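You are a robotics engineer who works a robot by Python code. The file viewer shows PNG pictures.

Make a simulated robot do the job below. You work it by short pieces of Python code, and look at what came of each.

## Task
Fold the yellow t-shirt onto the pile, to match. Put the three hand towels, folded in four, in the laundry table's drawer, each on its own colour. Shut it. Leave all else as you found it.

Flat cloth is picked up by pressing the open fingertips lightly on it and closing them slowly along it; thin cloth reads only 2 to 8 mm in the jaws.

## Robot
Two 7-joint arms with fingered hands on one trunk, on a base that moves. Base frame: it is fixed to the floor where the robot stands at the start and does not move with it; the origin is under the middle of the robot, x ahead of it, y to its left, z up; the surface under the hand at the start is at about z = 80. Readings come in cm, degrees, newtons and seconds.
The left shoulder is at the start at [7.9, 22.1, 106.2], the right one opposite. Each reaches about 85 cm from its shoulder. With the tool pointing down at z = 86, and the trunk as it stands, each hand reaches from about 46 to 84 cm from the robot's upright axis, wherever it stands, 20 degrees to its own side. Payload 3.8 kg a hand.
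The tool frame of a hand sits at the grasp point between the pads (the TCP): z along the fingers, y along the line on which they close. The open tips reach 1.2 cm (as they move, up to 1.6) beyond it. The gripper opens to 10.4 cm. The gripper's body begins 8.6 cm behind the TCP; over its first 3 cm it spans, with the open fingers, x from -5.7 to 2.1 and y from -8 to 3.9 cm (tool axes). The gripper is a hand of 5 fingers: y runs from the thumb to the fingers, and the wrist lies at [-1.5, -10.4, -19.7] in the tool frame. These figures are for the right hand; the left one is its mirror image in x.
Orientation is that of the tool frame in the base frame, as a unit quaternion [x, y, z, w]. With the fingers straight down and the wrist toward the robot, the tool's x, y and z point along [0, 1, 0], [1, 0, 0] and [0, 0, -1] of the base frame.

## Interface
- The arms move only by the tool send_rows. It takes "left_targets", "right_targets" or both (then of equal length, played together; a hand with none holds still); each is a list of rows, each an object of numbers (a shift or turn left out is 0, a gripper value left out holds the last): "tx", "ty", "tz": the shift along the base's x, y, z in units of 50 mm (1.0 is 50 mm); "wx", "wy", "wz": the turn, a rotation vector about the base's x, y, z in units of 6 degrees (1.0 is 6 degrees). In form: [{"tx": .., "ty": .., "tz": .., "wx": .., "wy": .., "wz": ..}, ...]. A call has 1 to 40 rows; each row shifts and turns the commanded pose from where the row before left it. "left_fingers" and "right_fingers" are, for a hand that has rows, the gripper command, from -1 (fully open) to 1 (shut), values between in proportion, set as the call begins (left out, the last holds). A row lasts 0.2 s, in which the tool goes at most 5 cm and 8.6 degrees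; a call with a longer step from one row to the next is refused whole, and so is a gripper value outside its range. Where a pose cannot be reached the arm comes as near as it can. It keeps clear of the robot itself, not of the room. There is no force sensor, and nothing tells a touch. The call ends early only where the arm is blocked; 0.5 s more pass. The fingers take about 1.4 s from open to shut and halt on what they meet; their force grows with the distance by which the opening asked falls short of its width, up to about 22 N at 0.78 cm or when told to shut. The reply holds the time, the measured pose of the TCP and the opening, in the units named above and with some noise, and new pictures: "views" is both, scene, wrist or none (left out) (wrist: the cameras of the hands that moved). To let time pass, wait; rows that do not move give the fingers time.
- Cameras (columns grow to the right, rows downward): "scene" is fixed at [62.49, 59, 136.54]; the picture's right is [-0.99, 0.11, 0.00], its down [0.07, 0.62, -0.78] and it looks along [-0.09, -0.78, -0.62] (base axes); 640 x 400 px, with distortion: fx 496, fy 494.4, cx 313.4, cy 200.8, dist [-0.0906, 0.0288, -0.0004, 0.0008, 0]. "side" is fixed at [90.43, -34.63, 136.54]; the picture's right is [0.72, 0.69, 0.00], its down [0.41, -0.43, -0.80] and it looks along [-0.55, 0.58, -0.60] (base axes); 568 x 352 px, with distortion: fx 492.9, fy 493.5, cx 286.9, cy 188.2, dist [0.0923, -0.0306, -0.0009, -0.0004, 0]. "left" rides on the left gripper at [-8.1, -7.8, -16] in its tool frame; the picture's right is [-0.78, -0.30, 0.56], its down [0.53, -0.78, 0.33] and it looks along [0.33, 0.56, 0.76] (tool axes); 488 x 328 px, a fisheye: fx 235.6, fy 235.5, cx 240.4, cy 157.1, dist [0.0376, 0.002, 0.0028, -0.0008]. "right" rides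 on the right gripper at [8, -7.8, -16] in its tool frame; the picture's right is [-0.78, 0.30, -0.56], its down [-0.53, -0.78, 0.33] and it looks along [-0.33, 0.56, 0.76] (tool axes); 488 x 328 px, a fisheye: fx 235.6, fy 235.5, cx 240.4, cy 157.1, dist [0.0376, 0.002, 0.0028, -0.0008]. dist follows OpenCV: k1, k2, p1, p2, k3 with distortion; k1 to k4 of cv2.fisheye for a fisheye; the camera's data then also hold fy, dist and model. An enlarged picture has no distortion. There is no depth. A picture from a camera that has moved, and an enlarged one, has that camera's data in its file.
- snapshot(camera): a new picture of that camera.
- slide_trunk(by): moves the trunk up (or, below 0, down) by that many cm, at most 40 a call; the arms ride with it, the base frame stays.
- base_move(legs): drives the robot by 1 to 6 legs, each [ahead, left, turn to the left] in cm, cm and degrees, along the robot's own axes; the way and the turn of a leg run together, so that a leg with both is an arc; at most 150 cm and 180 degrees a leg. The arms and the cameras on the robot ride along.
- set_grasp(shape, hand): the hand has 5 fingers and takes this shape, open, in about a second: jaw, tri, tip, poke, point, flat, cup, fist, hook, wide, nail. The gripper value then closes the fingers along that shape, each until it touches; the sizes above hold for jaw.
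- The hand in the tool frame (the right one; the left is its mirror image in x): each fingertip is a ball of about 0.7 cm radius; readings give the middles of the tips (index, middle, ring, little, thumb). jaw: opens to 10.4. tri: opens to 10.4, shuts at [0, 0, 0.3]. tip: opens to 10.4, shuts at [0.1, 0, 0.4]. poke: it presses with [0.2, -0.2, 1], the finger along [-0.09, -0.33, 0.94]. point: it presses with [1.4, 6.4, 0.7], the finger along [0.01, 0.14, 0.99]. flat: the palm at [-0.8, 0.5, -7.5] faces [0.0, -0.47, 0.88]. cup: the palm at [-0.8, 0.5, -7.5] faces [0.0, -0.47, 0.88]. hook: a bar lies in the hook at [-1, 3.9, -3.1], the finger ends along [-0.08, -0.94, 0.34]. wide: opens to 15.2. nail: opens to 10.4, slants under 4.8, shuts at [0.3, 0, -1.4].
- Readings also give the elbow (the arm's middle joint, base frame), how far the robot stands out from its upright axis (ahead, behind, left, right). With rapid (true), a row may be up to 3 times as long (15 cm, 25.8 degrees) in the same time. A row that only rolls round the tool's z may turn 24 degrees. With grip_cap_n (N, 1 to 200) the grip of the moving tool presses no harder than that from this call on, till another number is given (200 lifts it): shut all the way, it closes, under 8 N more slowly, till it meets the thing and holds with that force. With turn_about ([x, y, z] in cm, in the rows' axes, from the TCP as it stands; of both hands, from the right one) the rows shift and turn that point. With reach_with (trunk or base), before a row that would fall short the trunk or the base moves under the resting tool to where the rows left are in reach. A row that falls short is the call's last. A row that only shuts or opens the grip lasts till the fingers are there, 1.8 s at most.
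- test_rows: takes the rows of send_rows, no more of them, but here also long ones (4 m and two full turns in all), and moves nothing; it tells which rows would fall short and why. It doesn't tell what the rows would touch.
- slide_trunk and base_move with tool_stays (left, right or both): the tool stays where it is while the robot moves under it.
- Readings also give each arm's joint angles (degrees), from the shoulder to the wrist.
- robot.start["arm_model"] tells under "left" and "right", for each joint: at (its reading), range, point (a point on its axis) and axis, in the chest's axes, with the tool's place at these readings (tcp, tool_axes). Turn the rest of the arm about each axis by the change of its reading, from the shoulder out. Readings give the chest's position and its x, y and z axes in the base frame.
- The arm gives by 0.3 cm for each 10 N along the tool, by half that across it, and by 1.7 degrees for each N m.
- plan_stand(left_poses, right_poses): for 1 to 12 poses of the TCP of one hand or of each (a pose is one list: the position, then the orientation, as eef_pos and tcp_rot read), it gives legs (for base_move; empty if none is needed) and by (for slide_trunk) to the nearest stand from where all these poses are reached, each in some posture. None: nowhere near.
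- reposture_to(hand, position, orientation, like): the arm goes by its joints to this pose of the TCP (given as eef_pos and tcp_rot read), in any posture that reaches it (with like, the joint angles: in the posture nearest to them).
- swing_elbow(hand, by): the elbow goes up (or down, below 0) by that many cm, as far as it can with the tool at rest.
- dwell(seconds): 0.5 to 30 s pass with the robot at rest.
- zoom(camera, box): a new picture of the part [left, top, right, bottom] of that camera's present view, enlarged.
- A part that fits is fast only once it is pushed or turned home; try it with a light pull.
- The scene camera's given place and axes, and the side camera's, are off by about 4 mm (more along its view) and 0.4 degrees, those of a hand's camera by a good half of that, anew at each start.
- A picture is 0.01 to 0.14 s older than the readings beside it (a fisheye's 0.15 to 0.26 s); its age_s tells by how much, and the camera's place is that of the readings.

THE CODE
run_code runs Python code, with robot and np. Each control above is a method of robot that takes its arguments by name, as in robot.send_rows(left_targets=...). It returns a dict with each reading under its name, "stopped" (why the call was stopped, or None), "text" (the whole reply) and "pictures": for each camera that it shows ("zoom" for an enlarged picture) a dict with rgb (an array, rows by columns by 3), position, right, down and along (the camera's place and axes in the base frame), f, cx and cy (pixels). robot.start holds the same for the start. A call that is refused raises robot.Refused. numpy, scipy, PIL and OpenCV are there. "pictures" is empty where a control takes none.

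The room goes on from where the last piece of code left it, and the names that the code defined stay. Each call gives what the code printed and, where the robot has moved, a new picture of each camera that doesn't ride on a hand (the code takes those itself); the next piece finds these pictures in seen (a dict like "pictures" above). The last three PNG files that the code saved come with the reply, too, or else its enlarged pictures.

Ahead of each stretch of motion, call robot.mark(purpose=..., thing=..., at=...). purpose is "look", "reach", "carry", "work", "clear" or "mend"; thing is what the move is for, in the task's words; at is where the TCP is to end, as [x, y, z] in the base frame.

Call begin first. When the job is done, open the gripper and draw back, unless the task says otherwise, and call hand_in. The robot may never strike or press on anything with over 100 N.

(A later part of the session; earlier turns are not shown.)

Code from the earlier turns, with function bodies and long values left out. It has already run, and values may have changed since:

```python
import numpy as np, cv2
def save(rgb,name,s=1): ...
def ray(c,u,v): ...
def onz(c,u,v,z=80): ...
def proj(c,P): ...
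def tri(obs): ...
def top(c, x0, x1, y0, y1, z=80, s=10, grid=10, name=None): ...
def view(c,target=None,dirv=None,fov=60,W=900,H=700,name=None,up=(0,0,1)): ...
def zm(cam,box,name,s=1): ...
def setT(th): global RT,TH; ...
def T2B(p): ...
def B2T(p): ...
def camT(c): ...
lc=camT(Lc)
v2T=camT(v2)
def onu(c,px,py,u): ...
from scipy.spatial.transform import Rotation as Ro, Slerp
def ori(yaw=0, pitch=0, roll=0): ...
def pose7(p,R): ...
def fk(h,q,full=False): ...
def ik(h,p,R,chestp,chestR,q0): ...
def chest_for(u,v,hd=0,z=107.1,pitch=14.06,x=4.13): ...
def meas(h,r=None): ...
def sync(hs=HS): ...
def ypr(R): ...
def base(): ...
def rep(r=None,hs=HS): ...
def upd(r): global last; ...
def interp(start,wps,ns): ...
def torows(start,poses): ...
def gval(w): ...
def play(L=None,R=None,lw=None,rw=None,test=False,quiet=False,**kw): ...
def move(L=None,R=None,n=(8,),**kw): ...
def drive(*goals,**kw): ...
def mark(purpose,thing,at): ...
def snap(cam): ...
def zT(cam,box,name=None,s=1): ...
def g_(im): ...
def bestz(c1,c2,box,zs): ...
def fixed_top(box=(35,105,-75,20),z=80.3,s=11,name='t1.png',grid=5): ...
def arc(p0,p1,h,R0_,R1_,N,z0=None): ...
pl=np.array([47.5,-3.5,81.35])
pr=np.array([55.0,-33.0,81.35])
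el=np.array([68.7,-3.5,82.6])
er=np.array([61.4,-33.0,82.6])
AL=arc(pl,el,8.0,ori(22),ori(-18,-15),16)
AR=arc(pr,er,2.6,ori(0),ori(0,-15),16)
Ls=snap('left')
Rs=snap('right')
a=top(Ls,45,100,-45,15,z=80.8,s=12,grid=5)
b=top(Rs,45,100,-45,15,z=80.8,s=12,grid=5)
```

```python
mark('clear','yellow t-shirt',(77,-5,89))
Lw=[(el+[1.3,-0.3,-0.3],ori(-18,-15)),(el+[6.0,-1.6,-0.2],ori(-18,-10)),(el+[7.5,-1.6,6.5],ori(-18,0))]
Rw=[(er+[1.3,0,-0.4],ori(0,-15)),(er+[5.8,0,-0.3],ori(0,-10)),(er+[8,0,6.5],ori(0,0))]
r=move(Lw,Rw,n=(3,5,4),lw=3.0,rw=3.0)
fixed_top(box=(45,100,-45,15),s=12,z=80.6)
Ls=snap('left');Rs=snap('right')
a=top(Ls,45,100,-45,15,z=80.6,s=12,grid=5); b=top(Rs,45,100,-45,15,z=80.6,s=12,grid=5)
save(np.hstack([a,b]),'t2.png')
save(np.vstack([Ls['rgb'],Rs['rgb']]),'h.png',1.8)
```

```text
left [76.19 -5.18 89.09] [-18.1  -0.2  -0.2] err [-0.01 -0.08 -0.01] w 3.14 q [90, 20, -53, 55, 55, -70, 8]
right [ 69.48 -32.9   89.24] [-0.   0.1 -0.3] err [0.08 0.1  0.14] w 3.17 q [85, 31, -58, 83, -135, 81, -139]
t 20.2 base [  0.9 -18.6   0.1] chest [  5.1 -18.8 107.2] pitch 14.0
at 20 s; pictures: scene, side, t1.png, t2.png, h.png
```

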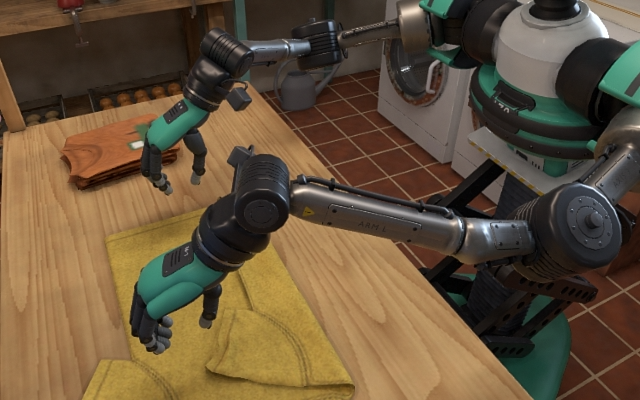

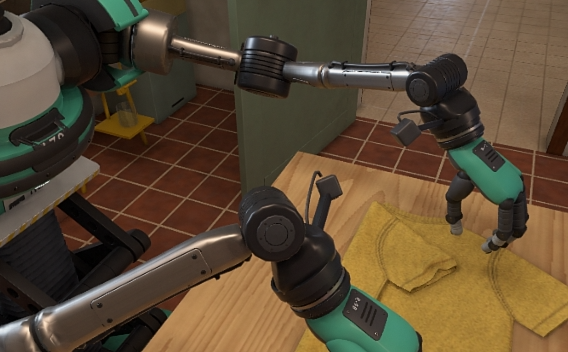

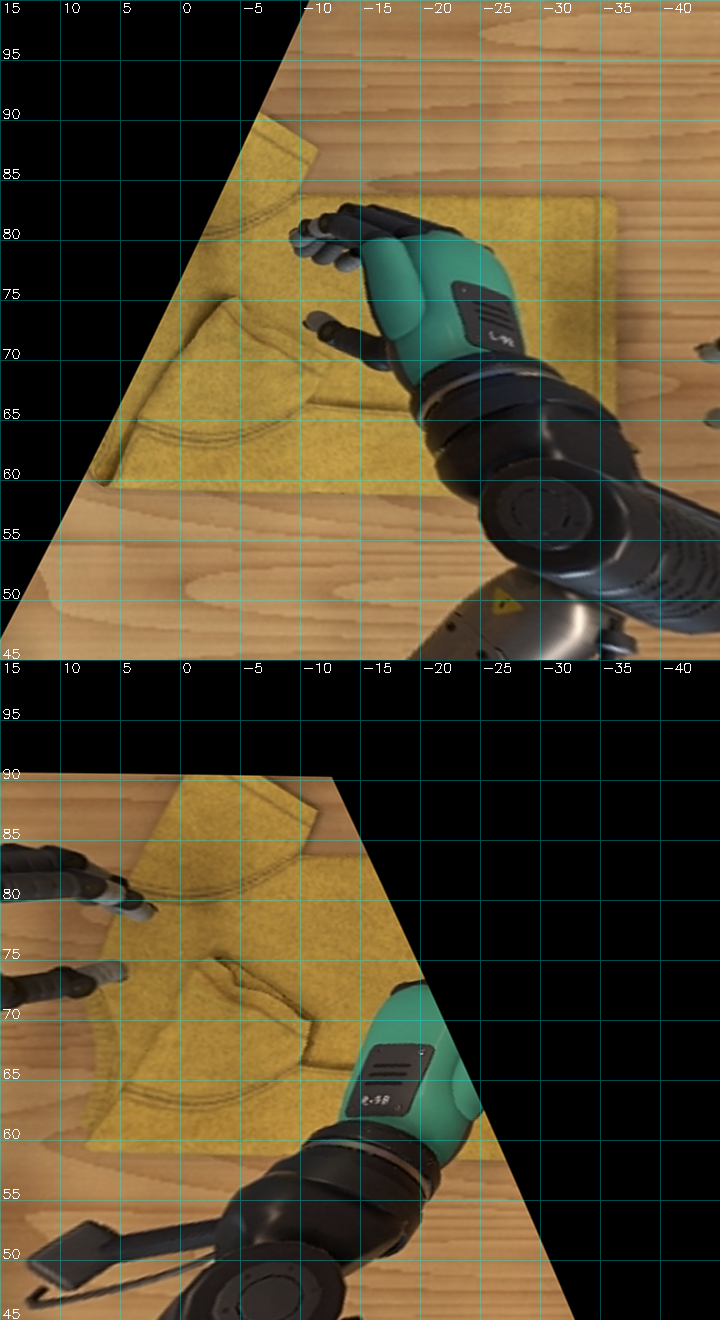

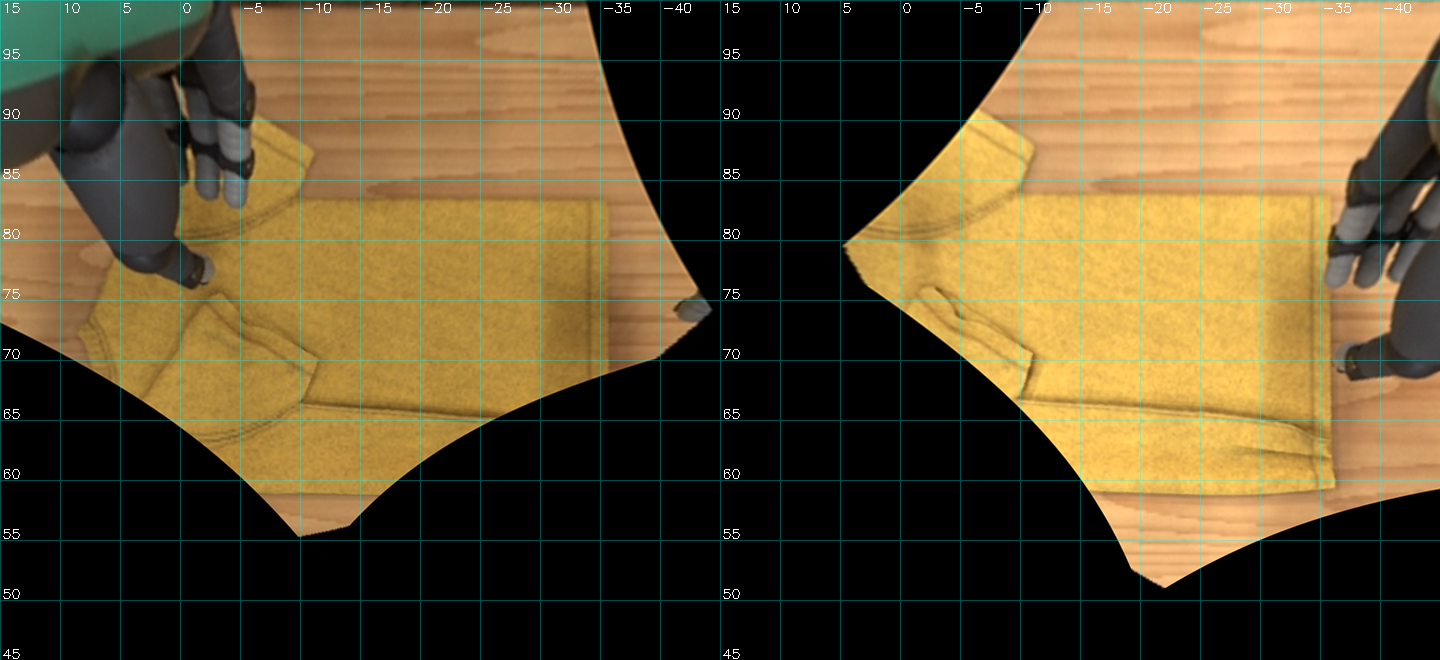

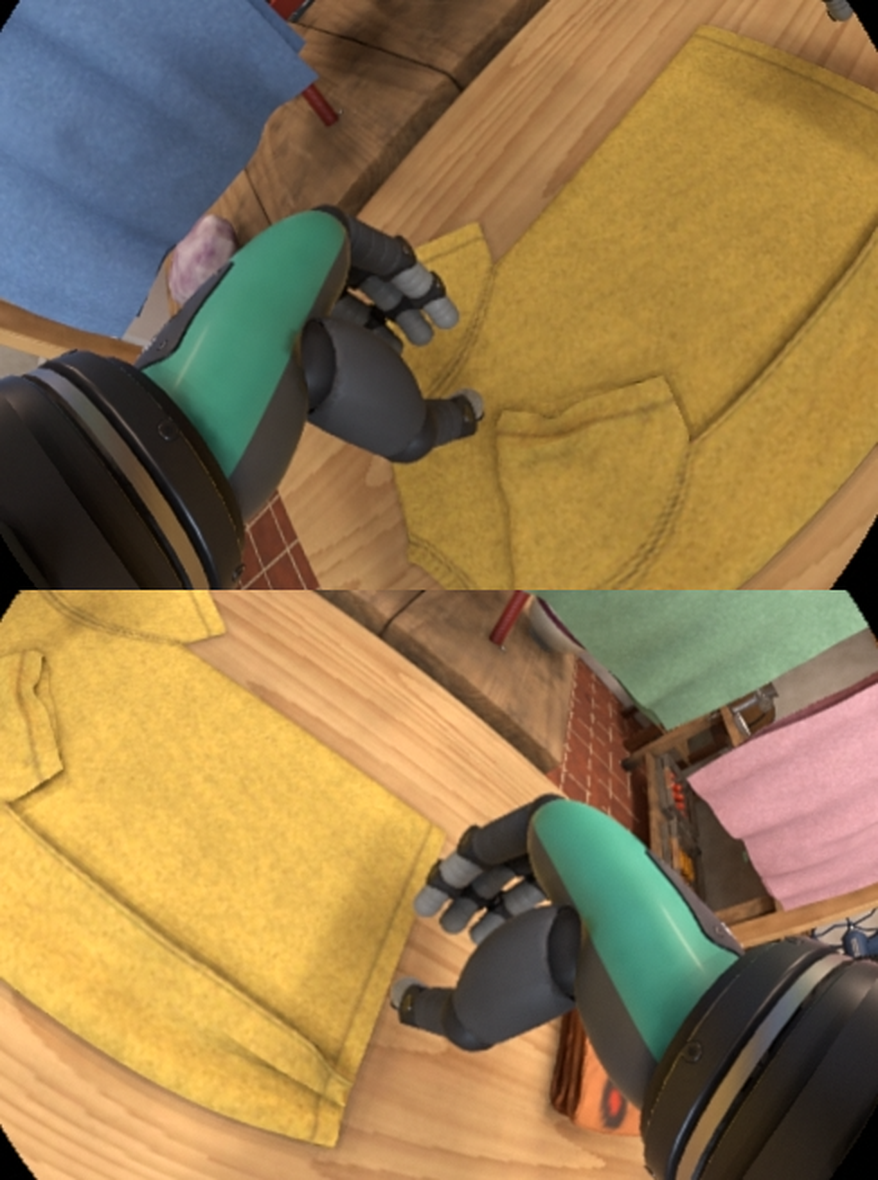

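```python
La=Ls; Ra=Rs
va=view(La,target=(96,-3,97),fov=90,name='v1.png')
vb=view(Ra,target=(96,-55,97),fov=90,name='v2.png')
vc=view(lc,target=(96,-3,100),fov=60,name='v3.png')
```

```text
at 20 s; pictures: v1.png, v2.png, v3.png
```

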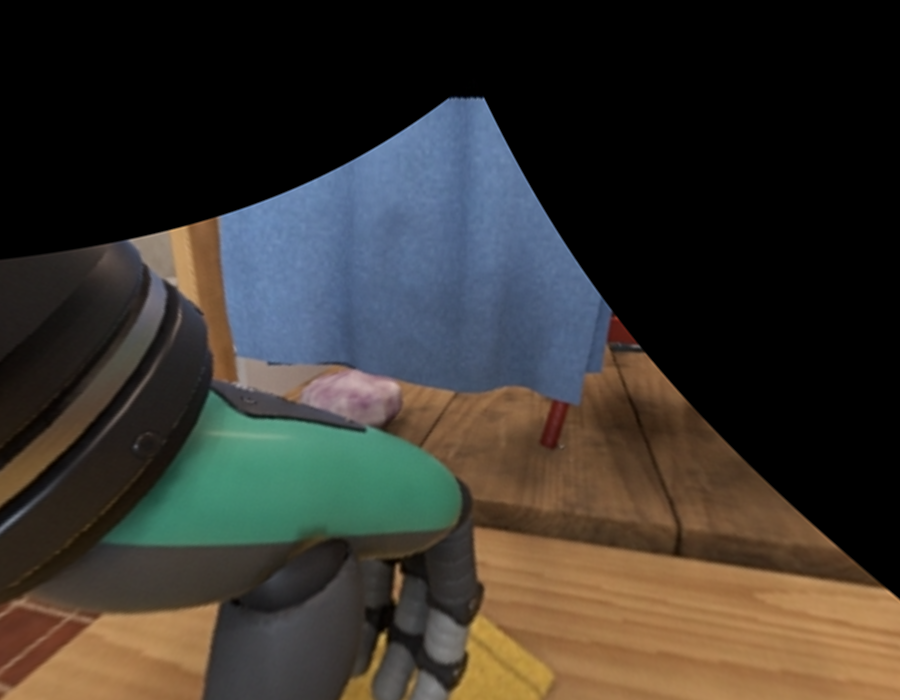

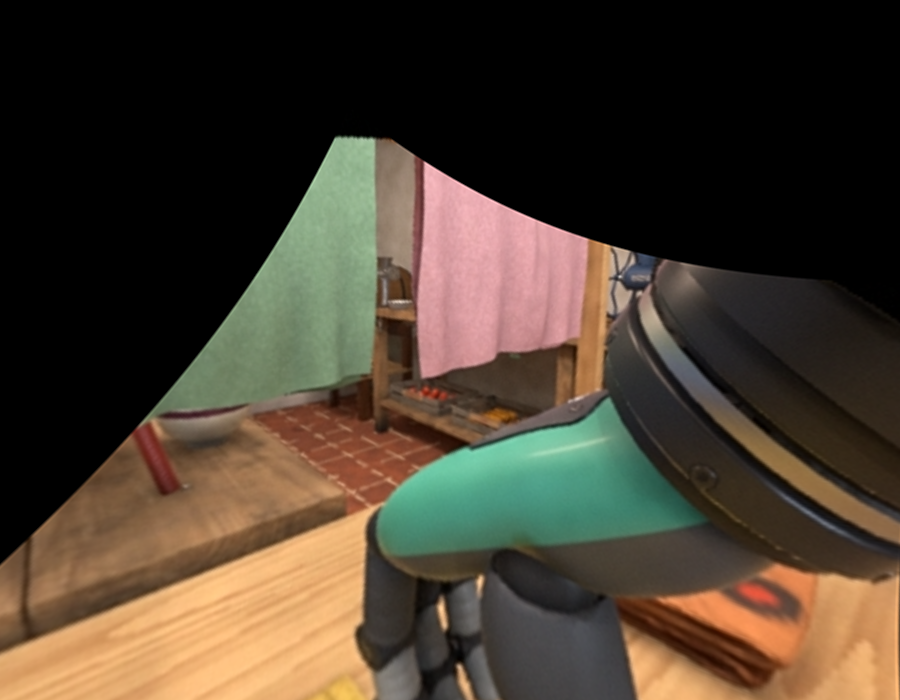

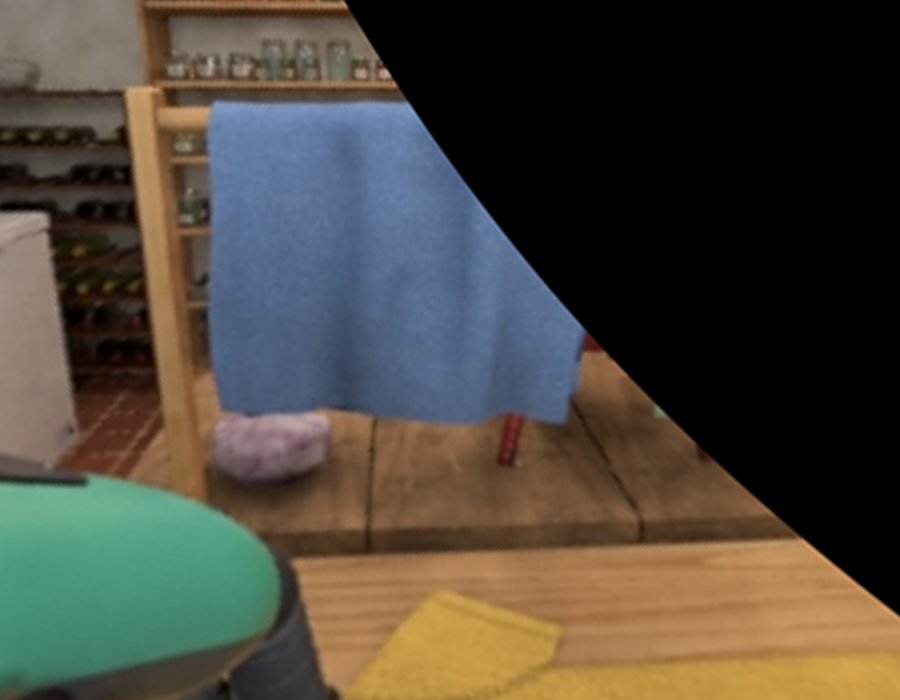

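```python
print('blue front BR',tri([(va,580,404),(vc,565,423)]))
print('blue front BL',tri([(va,233,355),(vc,222,411)]))
print('blue back BR',tri([(va,600,373),(vc,577,392)]))
print('pink BL',tri([(vb,421,378),(v2T,285,403)]))
print('pink BR',tri([(vb,579,339),(v2T,408,368)]))
```

```text
blue front BR (array([ 95.2127107 , -11.93989213,  94.09502802]), [0.01, 0.01])
blue front BL (array([95.33794844, 14.25062793, 95.73476481]), [0.05, 0.05])
blue back BR (array([ 97.31678107, -13.25328403,  95.7592964 ]), [0.09, 0.09])
pink BL (array([ 96.29730361, -51.43708979,  94.56121936]), [0.0, 0.0])
pink BR (array([ 96.35246903, -79.09304718,  95.59895446]), [0.05, 0.05])
at 20 s; pictures: none, as the robot has not moved
```

```python
gl=np.array([89.5,-4.4,81.05]); gr=np.array([82.1,-33.1,81.0])
mark('reach','yellow t-shirt',gl)
r=drive((13,-18.6,0))
Lw=[(gl+[0,0,2],ori(-24)),(gl,ori(-24))]; Rw=[(gr+[0,0,2],ori(0)),(gr,ori(0))]
t=move(Lw,Rw,n=(4,3),test=True)
if 'every row' in t['text']:
    r=move(Lw,Rw,n=(4,3),lw=3.0,rw=2.7)
    print(r['left_fingertips'],r['right_fingertips'])
    zT('left',[200,130,350,260],'z1.png',1.3); zT('right',[150,130,300,260],'z2.png',1.3);
```

```text
left [88.28 -5.3  89.16] [-18.1  -0.2  -0.3] err [0. 0. 0.] w 3.14 q [90, 20, -53, 55, 55, -70, 8]
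right [ 81.56 -33.22  88.96] [-0.  -0.   0.3] err [0. 0. 0.] w 3.17 q [85, 31, -57, 83, -135, 81, -139]
t 22.4 base [ 12.9 -18.6  -0.2] chest [ 17.3 -18.8 107.2] pitch 14.1
every row is in reach
left fingertips at the last pose, as now bent (base frame): [[87.8, 25.8, 80.8], [87.9, 27.4, 80.7], [88.0, 29.1, 81.1], [88.4, 30.6, 82.3], [83.3, 26.7, 80.8]]
right fingertips at the last pose, as now bent (base frame): [[90.3, -1.7, 80.8], [90.9, -3.3, 80.8], [91.5, -4.8, 81.2], [92.1, -6.2, 82.4], [86.3, -3.8, 80.9]]
left [89.49 -4.53 81.39] [-23.8   0.2   0.3] err [-0.01 -0.13  0.34] w 3.19 q [84, 18, -52, 45, 57, -60, -5]
right [ 82.   -33.14  81.35] [-0.  -0.   0.3] err [-0.1  -0.04  0.35] w 2.85 q [79, 31, -61, 80, -138, 72, -137]
t 24.3 base [ 12.9 -18.6  -0.2] chest [ 17.2 -18.7 107.3] pitch 14.0
[[-0.59, 2.12, 0.29], [1.11, 2.24, 0.39], [2.74, 2.19, 0.01], [4.33, 2.5, -1.32], [0.0, -2.34, 0.28]] [[0.6, 2.0, 0.4], [-1.06, 1.95, 0.46], [-2.69, 2.17, 0.01], [-4.34, 2.31, -1.24], [-0.03, -2.13, 0.24]]
at 24 s; pictures: scene, side, z1.png, z2.png
```

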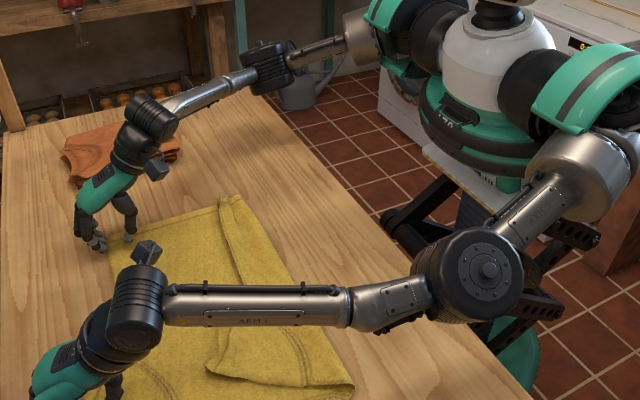

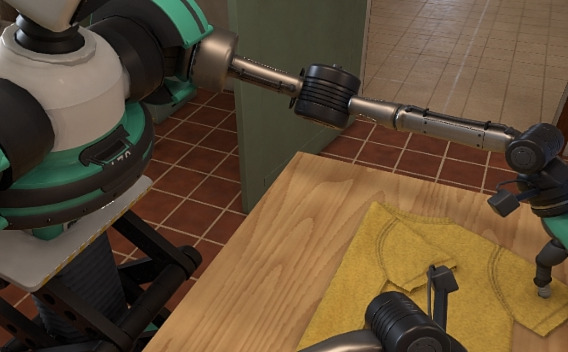

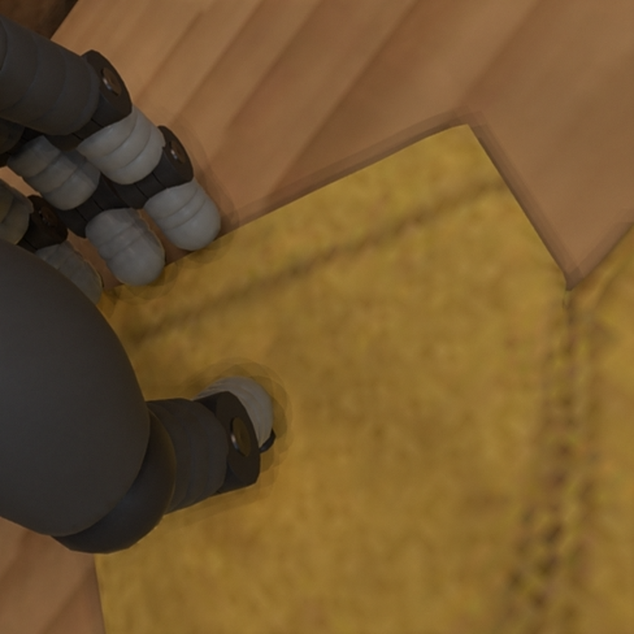

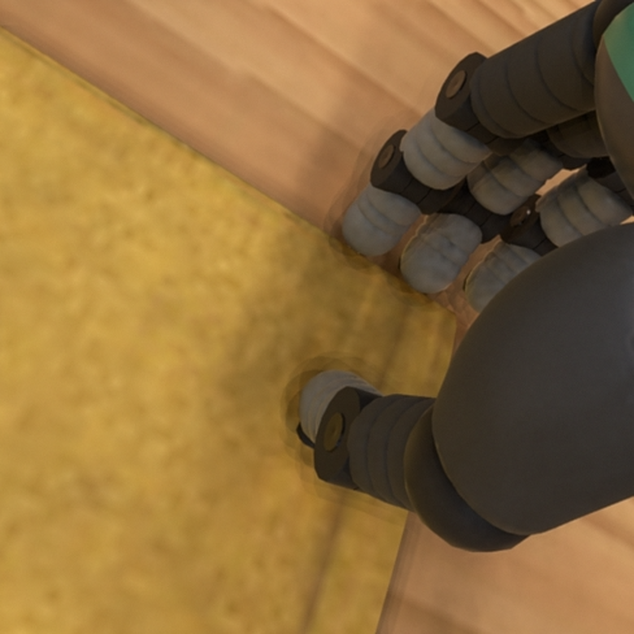

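```python
dl=ori(-24)[:,1]; dr=ori(0)[:,1]
r=move([(gl-1.4*dl,ori(-24))],[(gr-1.3*dr,ori(0))],n=(4,),lw=0,rw=0,grip_cap_n=7)
print(r['left_fingertips'],r['right_fingertips'])
zT('left',[200,130,350,260],'z1.png',1.3); zT('right',[150,130,300,260],'z2.png',1.3);
def hand_top(box,z=80.6,s=12,name='t2.png'):
    global Ls,Rs
    Ls=snap('left');Rs=snap('right')
    save(np.hstack([top(Ls,*box,z=z,s=s,grid=5),top(Rs,*box,z=z,s=s,grid=5)]),name)
hand_top((50,100,-45,15),z=80.4)
```

```text
left [88.22 -3.88 81.22] [-23.8   0.3   0.3] err [ 0.   -0.05  0.17] w 0.73 q [82, 21, -52, 53, 57, -62, -2]
right [ 80.69 -33.15  81.34] [-0.   0.2  0.1] err [-0.11 -0.05  0.34] w 0.0 q [78, 33, -61, 84, -139, 73, -135]
t 25.6 base [ 12.9 -18.6  -0.2] chest [ 17.2 -18.7 107.3] pitch 14.0
[[-0.61, 1.24, 0.4], [1.05, 0.88, 0.44], [2.88, 0.52, 0.11], [4.23, 0.72, -1.17], [-0.05, -1.15, 0.28]] [[0.77, 0.48, 0.44], [-1.08, 0.64, 0.49], [-2.7, 0.87, -0.08], [-4.32, 0.56, -1.24], [0.02, -0.89, 0.35]]
at 27 s; pictures: scene, side, z1.png, z2.png, t2.png
```

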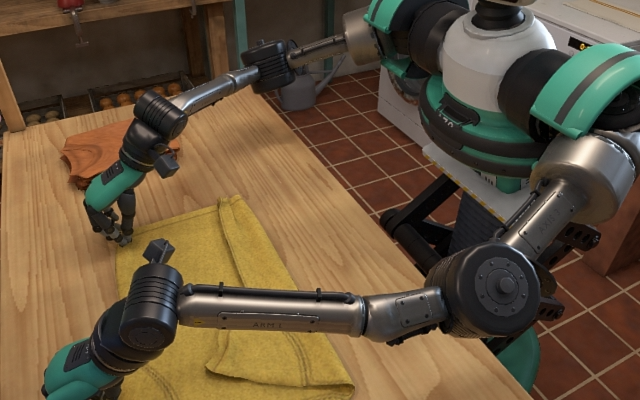

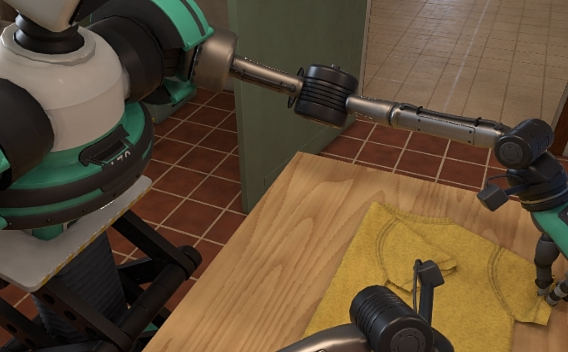

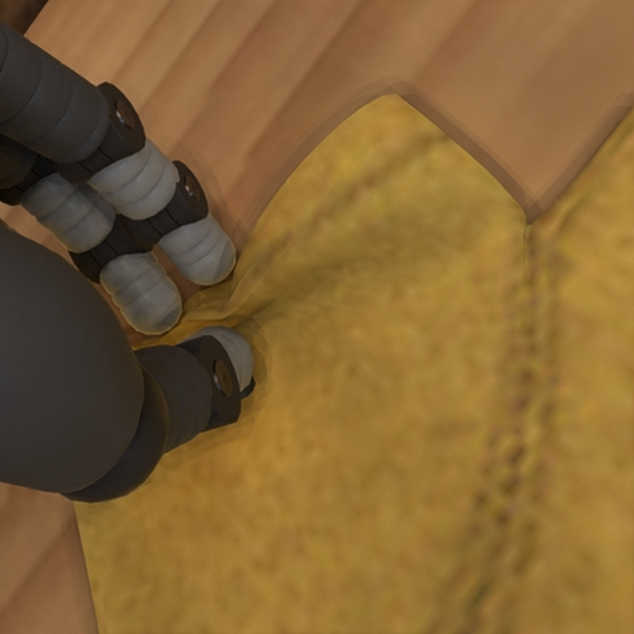

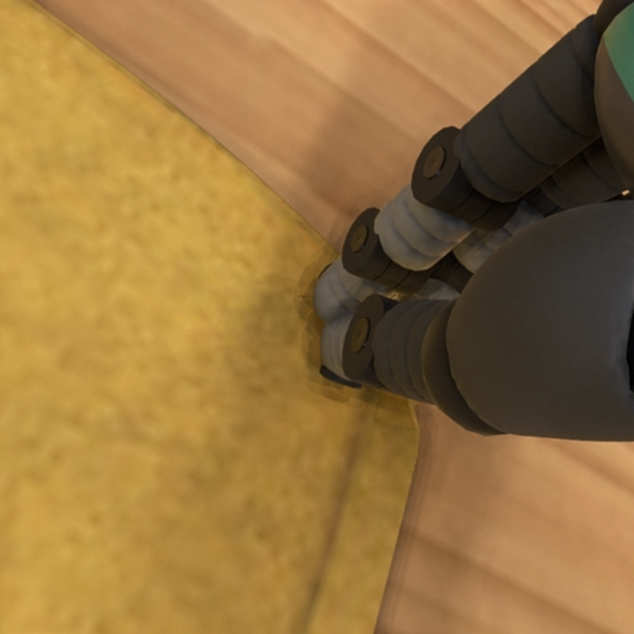

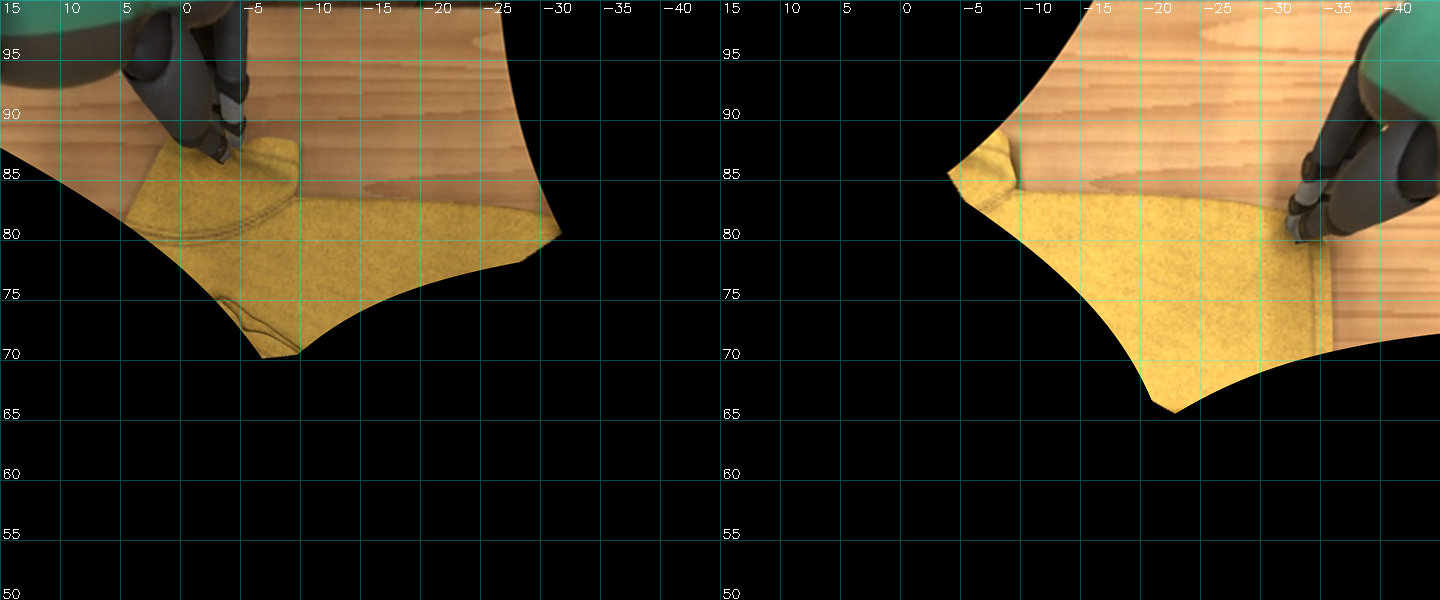

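```python
zT('scene',[85,205,165,265],'z1.png',1.5); zT('right',[195,180,265,240],'z2.png',1.3);
```

```text
at 27 s; pictures: z1.png, z2.png
```

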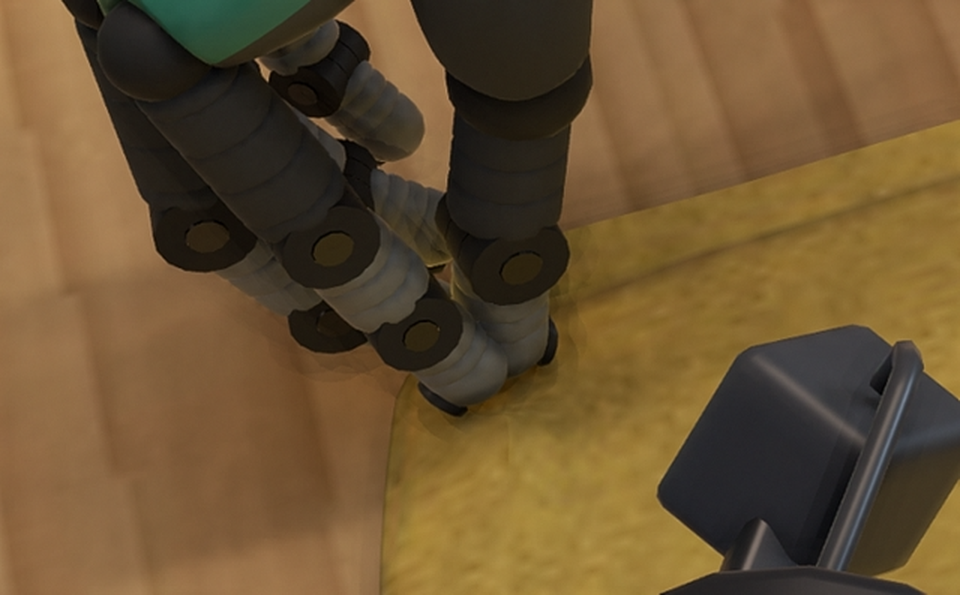

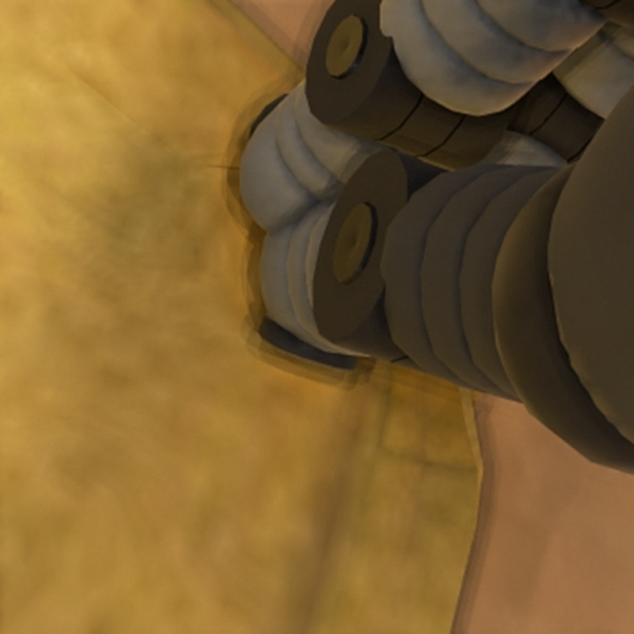

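```python
pl=np.array([88.2,-3.85,81.3]); pr=np.array([80.7,-33.1,81.35])
el=np.array([66.0,-3.85,83.0]); er=np.array([73.0,-33.1,82.6])
AL=arc(pl,el,8.3,ori(-24),ori(16,20),16); AR=arc(pr,er,2.9,ori(0),ori(0,20),16)
play(AL,AR,test=True)
mark('work','yellow t-shirt',el)
r=play(AL[:5],AR[:5],lw=0,rw=0,grip_cap_n=200)
zT('scene',[70,180,190,270],'z1.png',1.5); zT('right',[170,150,290,260],'z2.png',1.3); zT('left',[200,130,350,260],'z3.png',1.3)
```

```text
every row is in reach
left fingertips at the last pose, as now bent (base frame): [[64.0, 18.7, 82.8], [63.0, 20.1, 82.7], [61.7, 21.3, 83.0], [60.6, 22.3, 84.3], [62.8, 18.6, 82.4]]
right fingertips at the last pose, as now bent (base frame): [[79.7, -5.4, 82.5], [80.8, -7.0, 82.4], [80.8, -8.7, 82.8], [81.1, -10.2, 84.0], [79.5, -6.3, 82.1]]
left [83.72 -3.82 88.01] [-16.1   3.9   1.2] err [-0.01  0.03 -0.03] w 0.0 q [80, 33, -52, 80, 50, -71, 20]
right [ 79.14 -33.14  83.96] [-0.1  3.9 -0.2] err [-0.01 -0.04  0.12] w 0.0 q [77, 37, -60, 94, -142, 76, -132]
t 28.3 base [ 12.9 -18.6  -0.2] chest [ 17.4 -18.7 107.1] pitch 14.1
at 30 s; pictures: scene, side, z1.png, z2.png, z3.png
```

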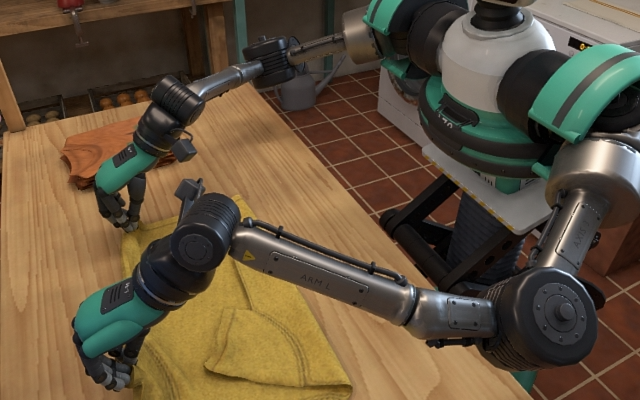

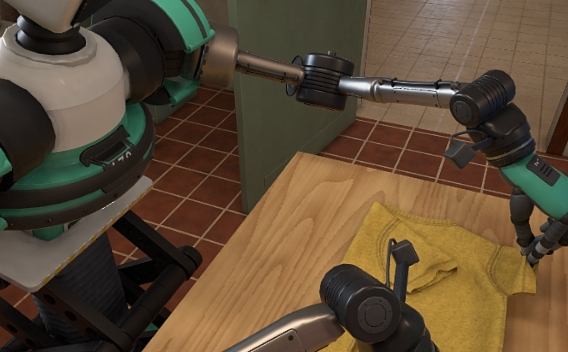

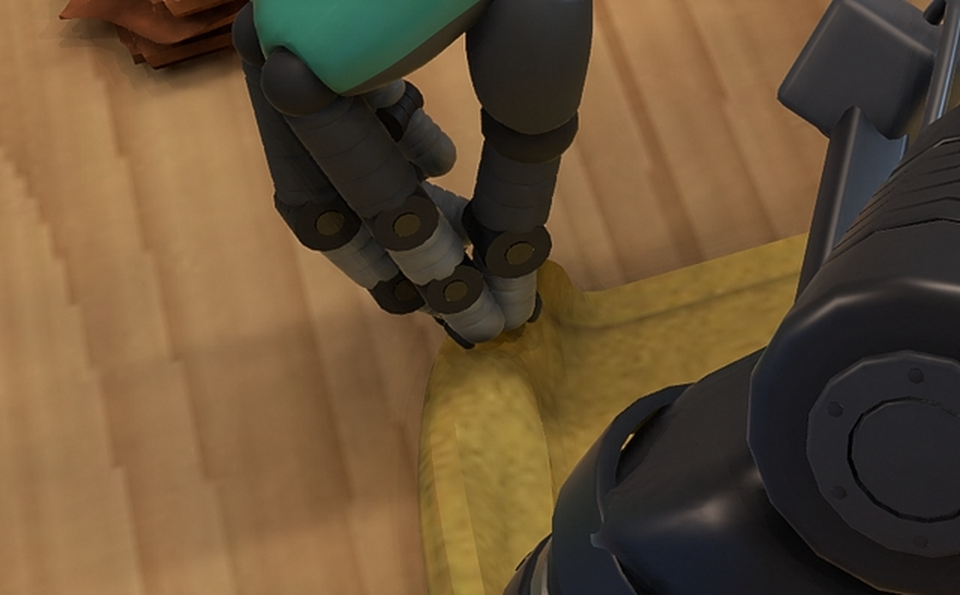

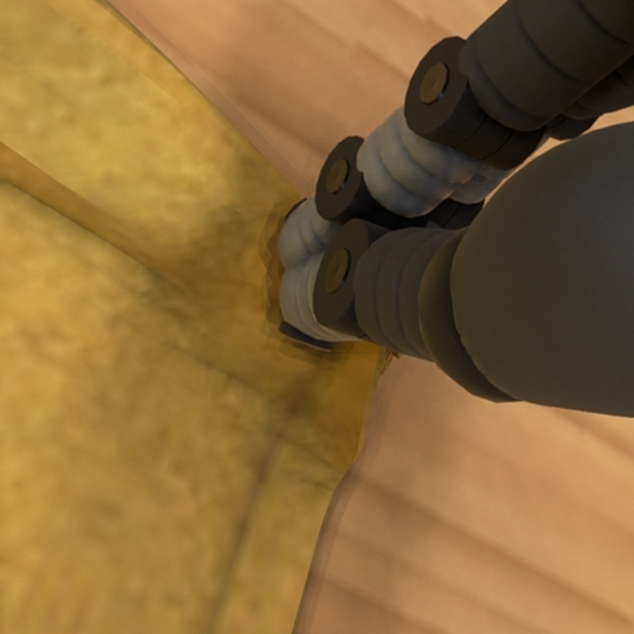

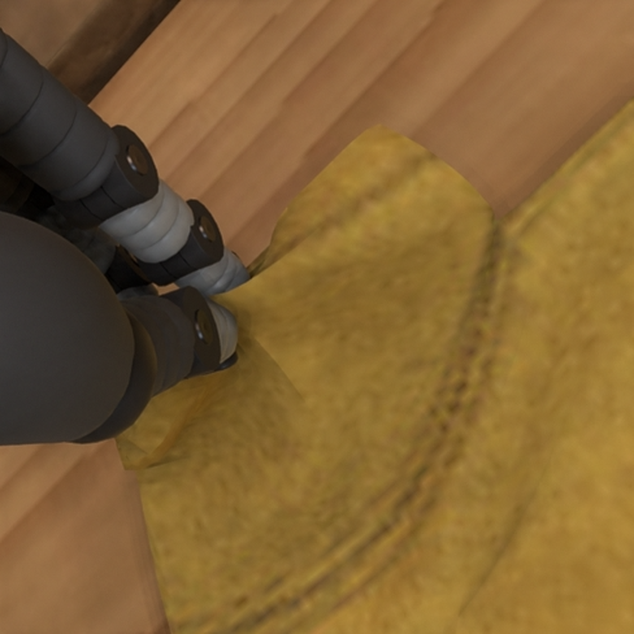

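```python
r=play(AL[5:],AR[5:])
fixed_top(box=(50,90,-45,15),s=12,z=80.8)
hand_top((50,90,-45,15),z=80.8)
save(np.vstack([Ls['rgb'],Rs['rgb']]),'h.png',1.8)
```

```text
left [65.92 -3.87 83.07] [15.6 19.9  0.1] err [-0.08 -0.02  0.07] w 0.0 q [60, 48, -62, 131, 6, -96, 79]
right [ 72.96 -33.1   82.84] [ 0.  19.7 -0.2] err [-0.04  0.    0.24] w 0.0 q [66, 50, -62, 119, -163, 71, -114]
t 35.6 base [ 12.9 -18.6  -0.2] chest [ 17.3 -18.7 107.2] pitch 14.0
at 37 s; pictures: scene, side, t1.png, t2.png, h.png
```

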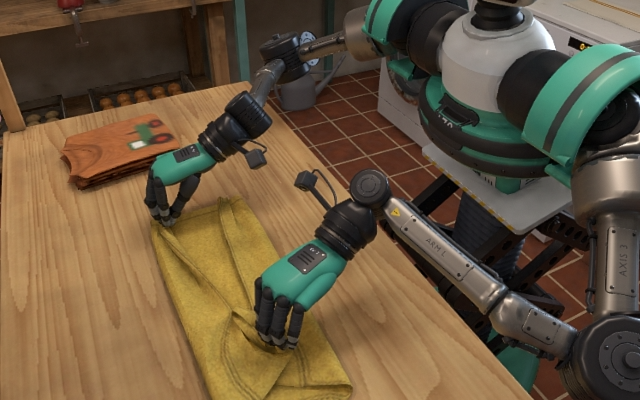

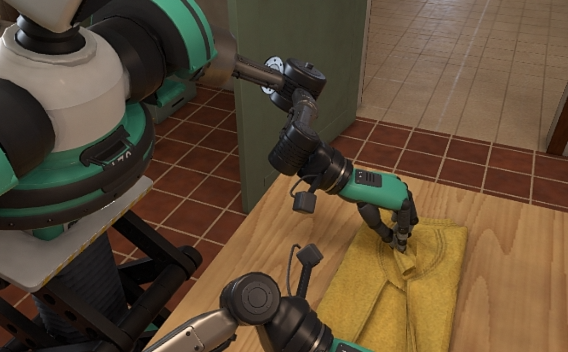

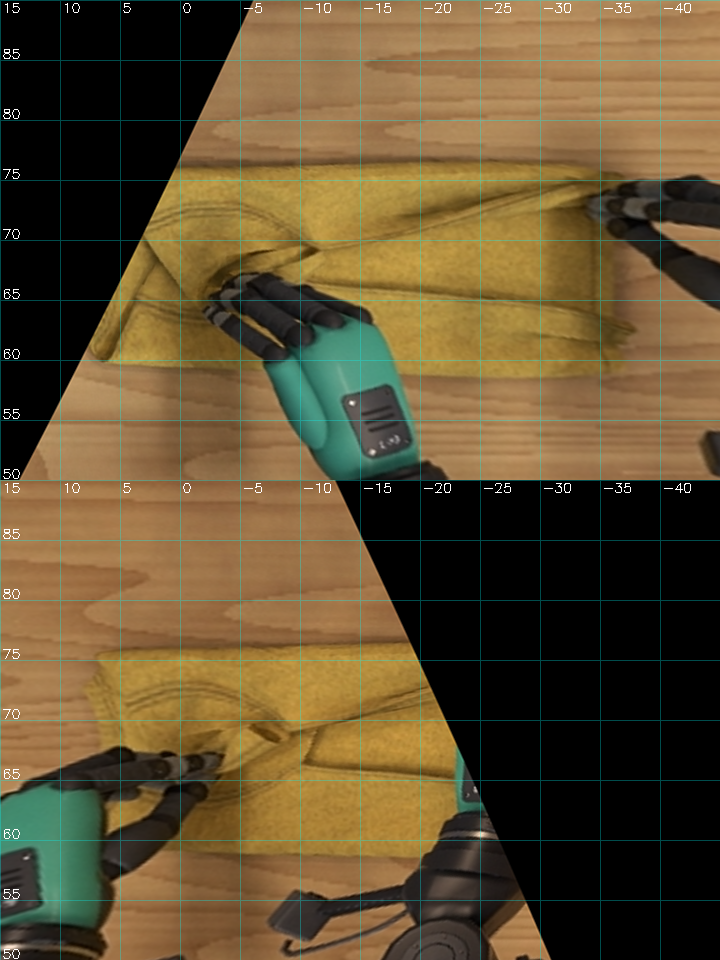

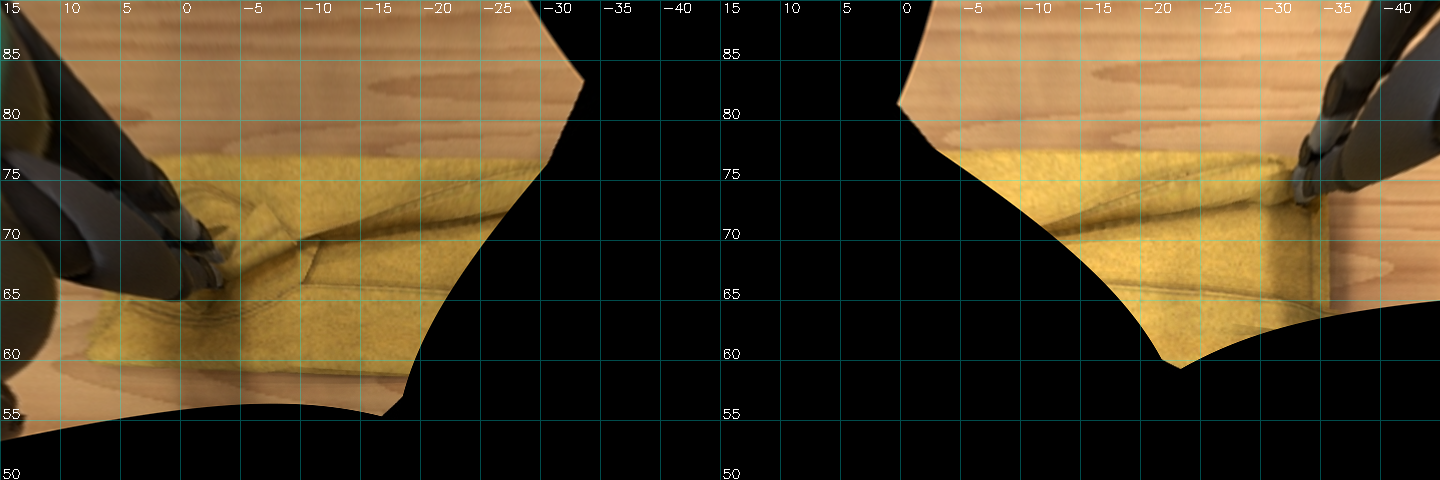

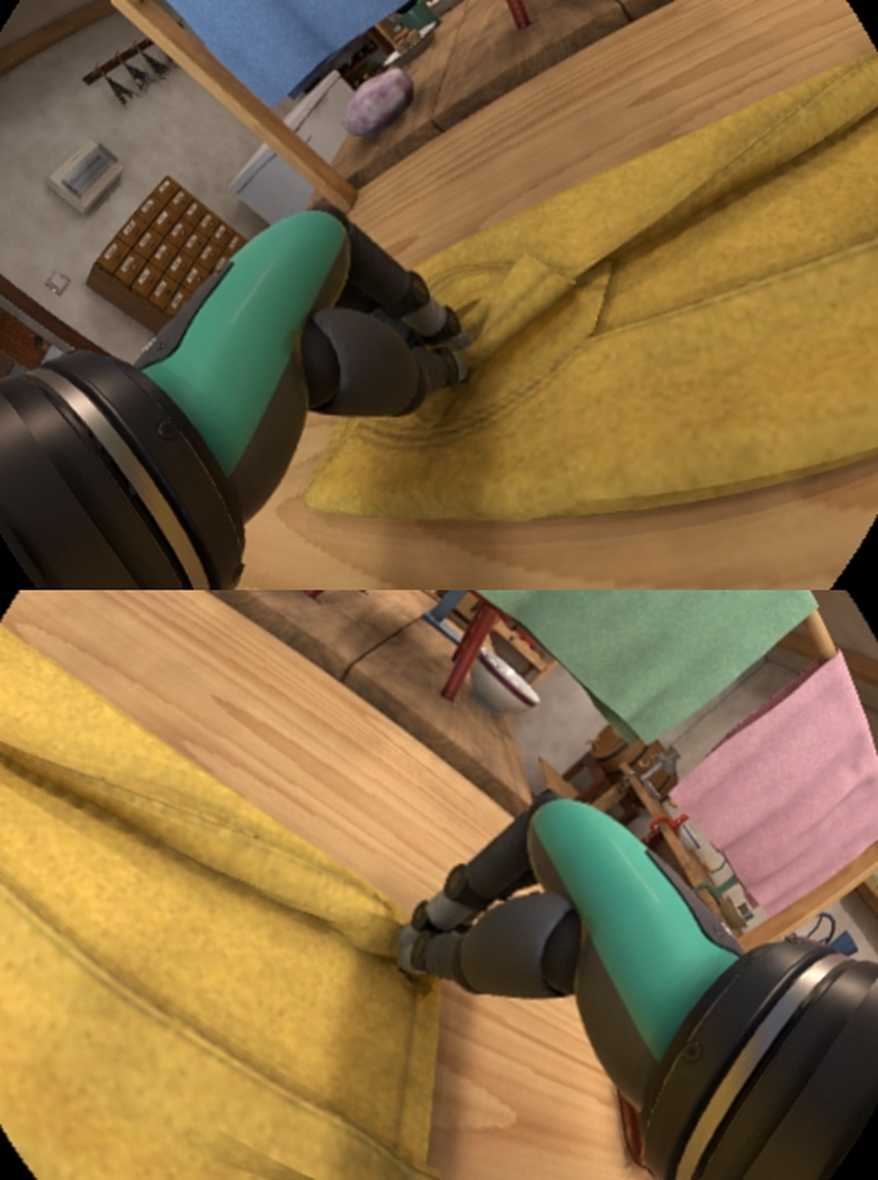

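```python
mark('clear','yellow t-shirt',(59,-5,90))
Lw=[(el+[-1.4,-0.4,-0.4],ori(16,10)),(el+[-6.3,-1.5,-0.35],ori(16,5)),(el+[-7.0,-1.5,6.5],ori(5,0))]
Rw=[(er+[-1.4,0,-0.45],ori(0,10)),(er+[-5.3,0,-0.45],ori(0,5)),(er+[-6.0,0,7],ori(0,0))]
t=move(Lw,Rw,n=(3,5,4),test=True)
if 'every row' in t['text']:
    r=move(Lw,Rw,n=(3,5,4),lw=3.0,rw=3.0)
    fixed_top(box=(50,90,-45,15),s=14,z=80.8)
    hand_top((50,90,-45,15),z=80.8)
    save(np.vstack([Ls['rgb'],Rs['rgb']]),'h.png',1.8)
```

```text
every row is in reach
left fingertips at the last pose, as now bent (base frame): [[58.1, 14.9, 89.1], [56.9, 16.4, 89.2], [56.1, 17.7, 89.5], [55.6, 19.2, 90.8], [57.0, 15.1, 89.3]]
right fingertips at the last pose, as now bent (base frame): [[74.2, -7.5, 89.4], [74.9, -8.6, 89.1], [75.2, -10.7, 89.8], [75.9, -12.1, 91.0], [73.6, -8.2, 89.3]]
left [58.99 -5.42 89.69] [4.8 0.  0.2] err [-0.01 -0.07  0.19] w 3.11 q [65, 47, -45, 137, 43, -108, 67]
right [ 67.16 -33.11  89.73] [-0.2  0.3 -0.4] err [ 0.16 -0.01  0.13] w 3.02 q [77, 48, -55, 120, -132, 93, -122]
t 40.2 base [ 12.9 -18.6  -0.2] chest [ 17.3 -18.7 107.2] pitch 14.0
at 40 s; pictures: scene, side, t1.png, t2.png, h.png
```

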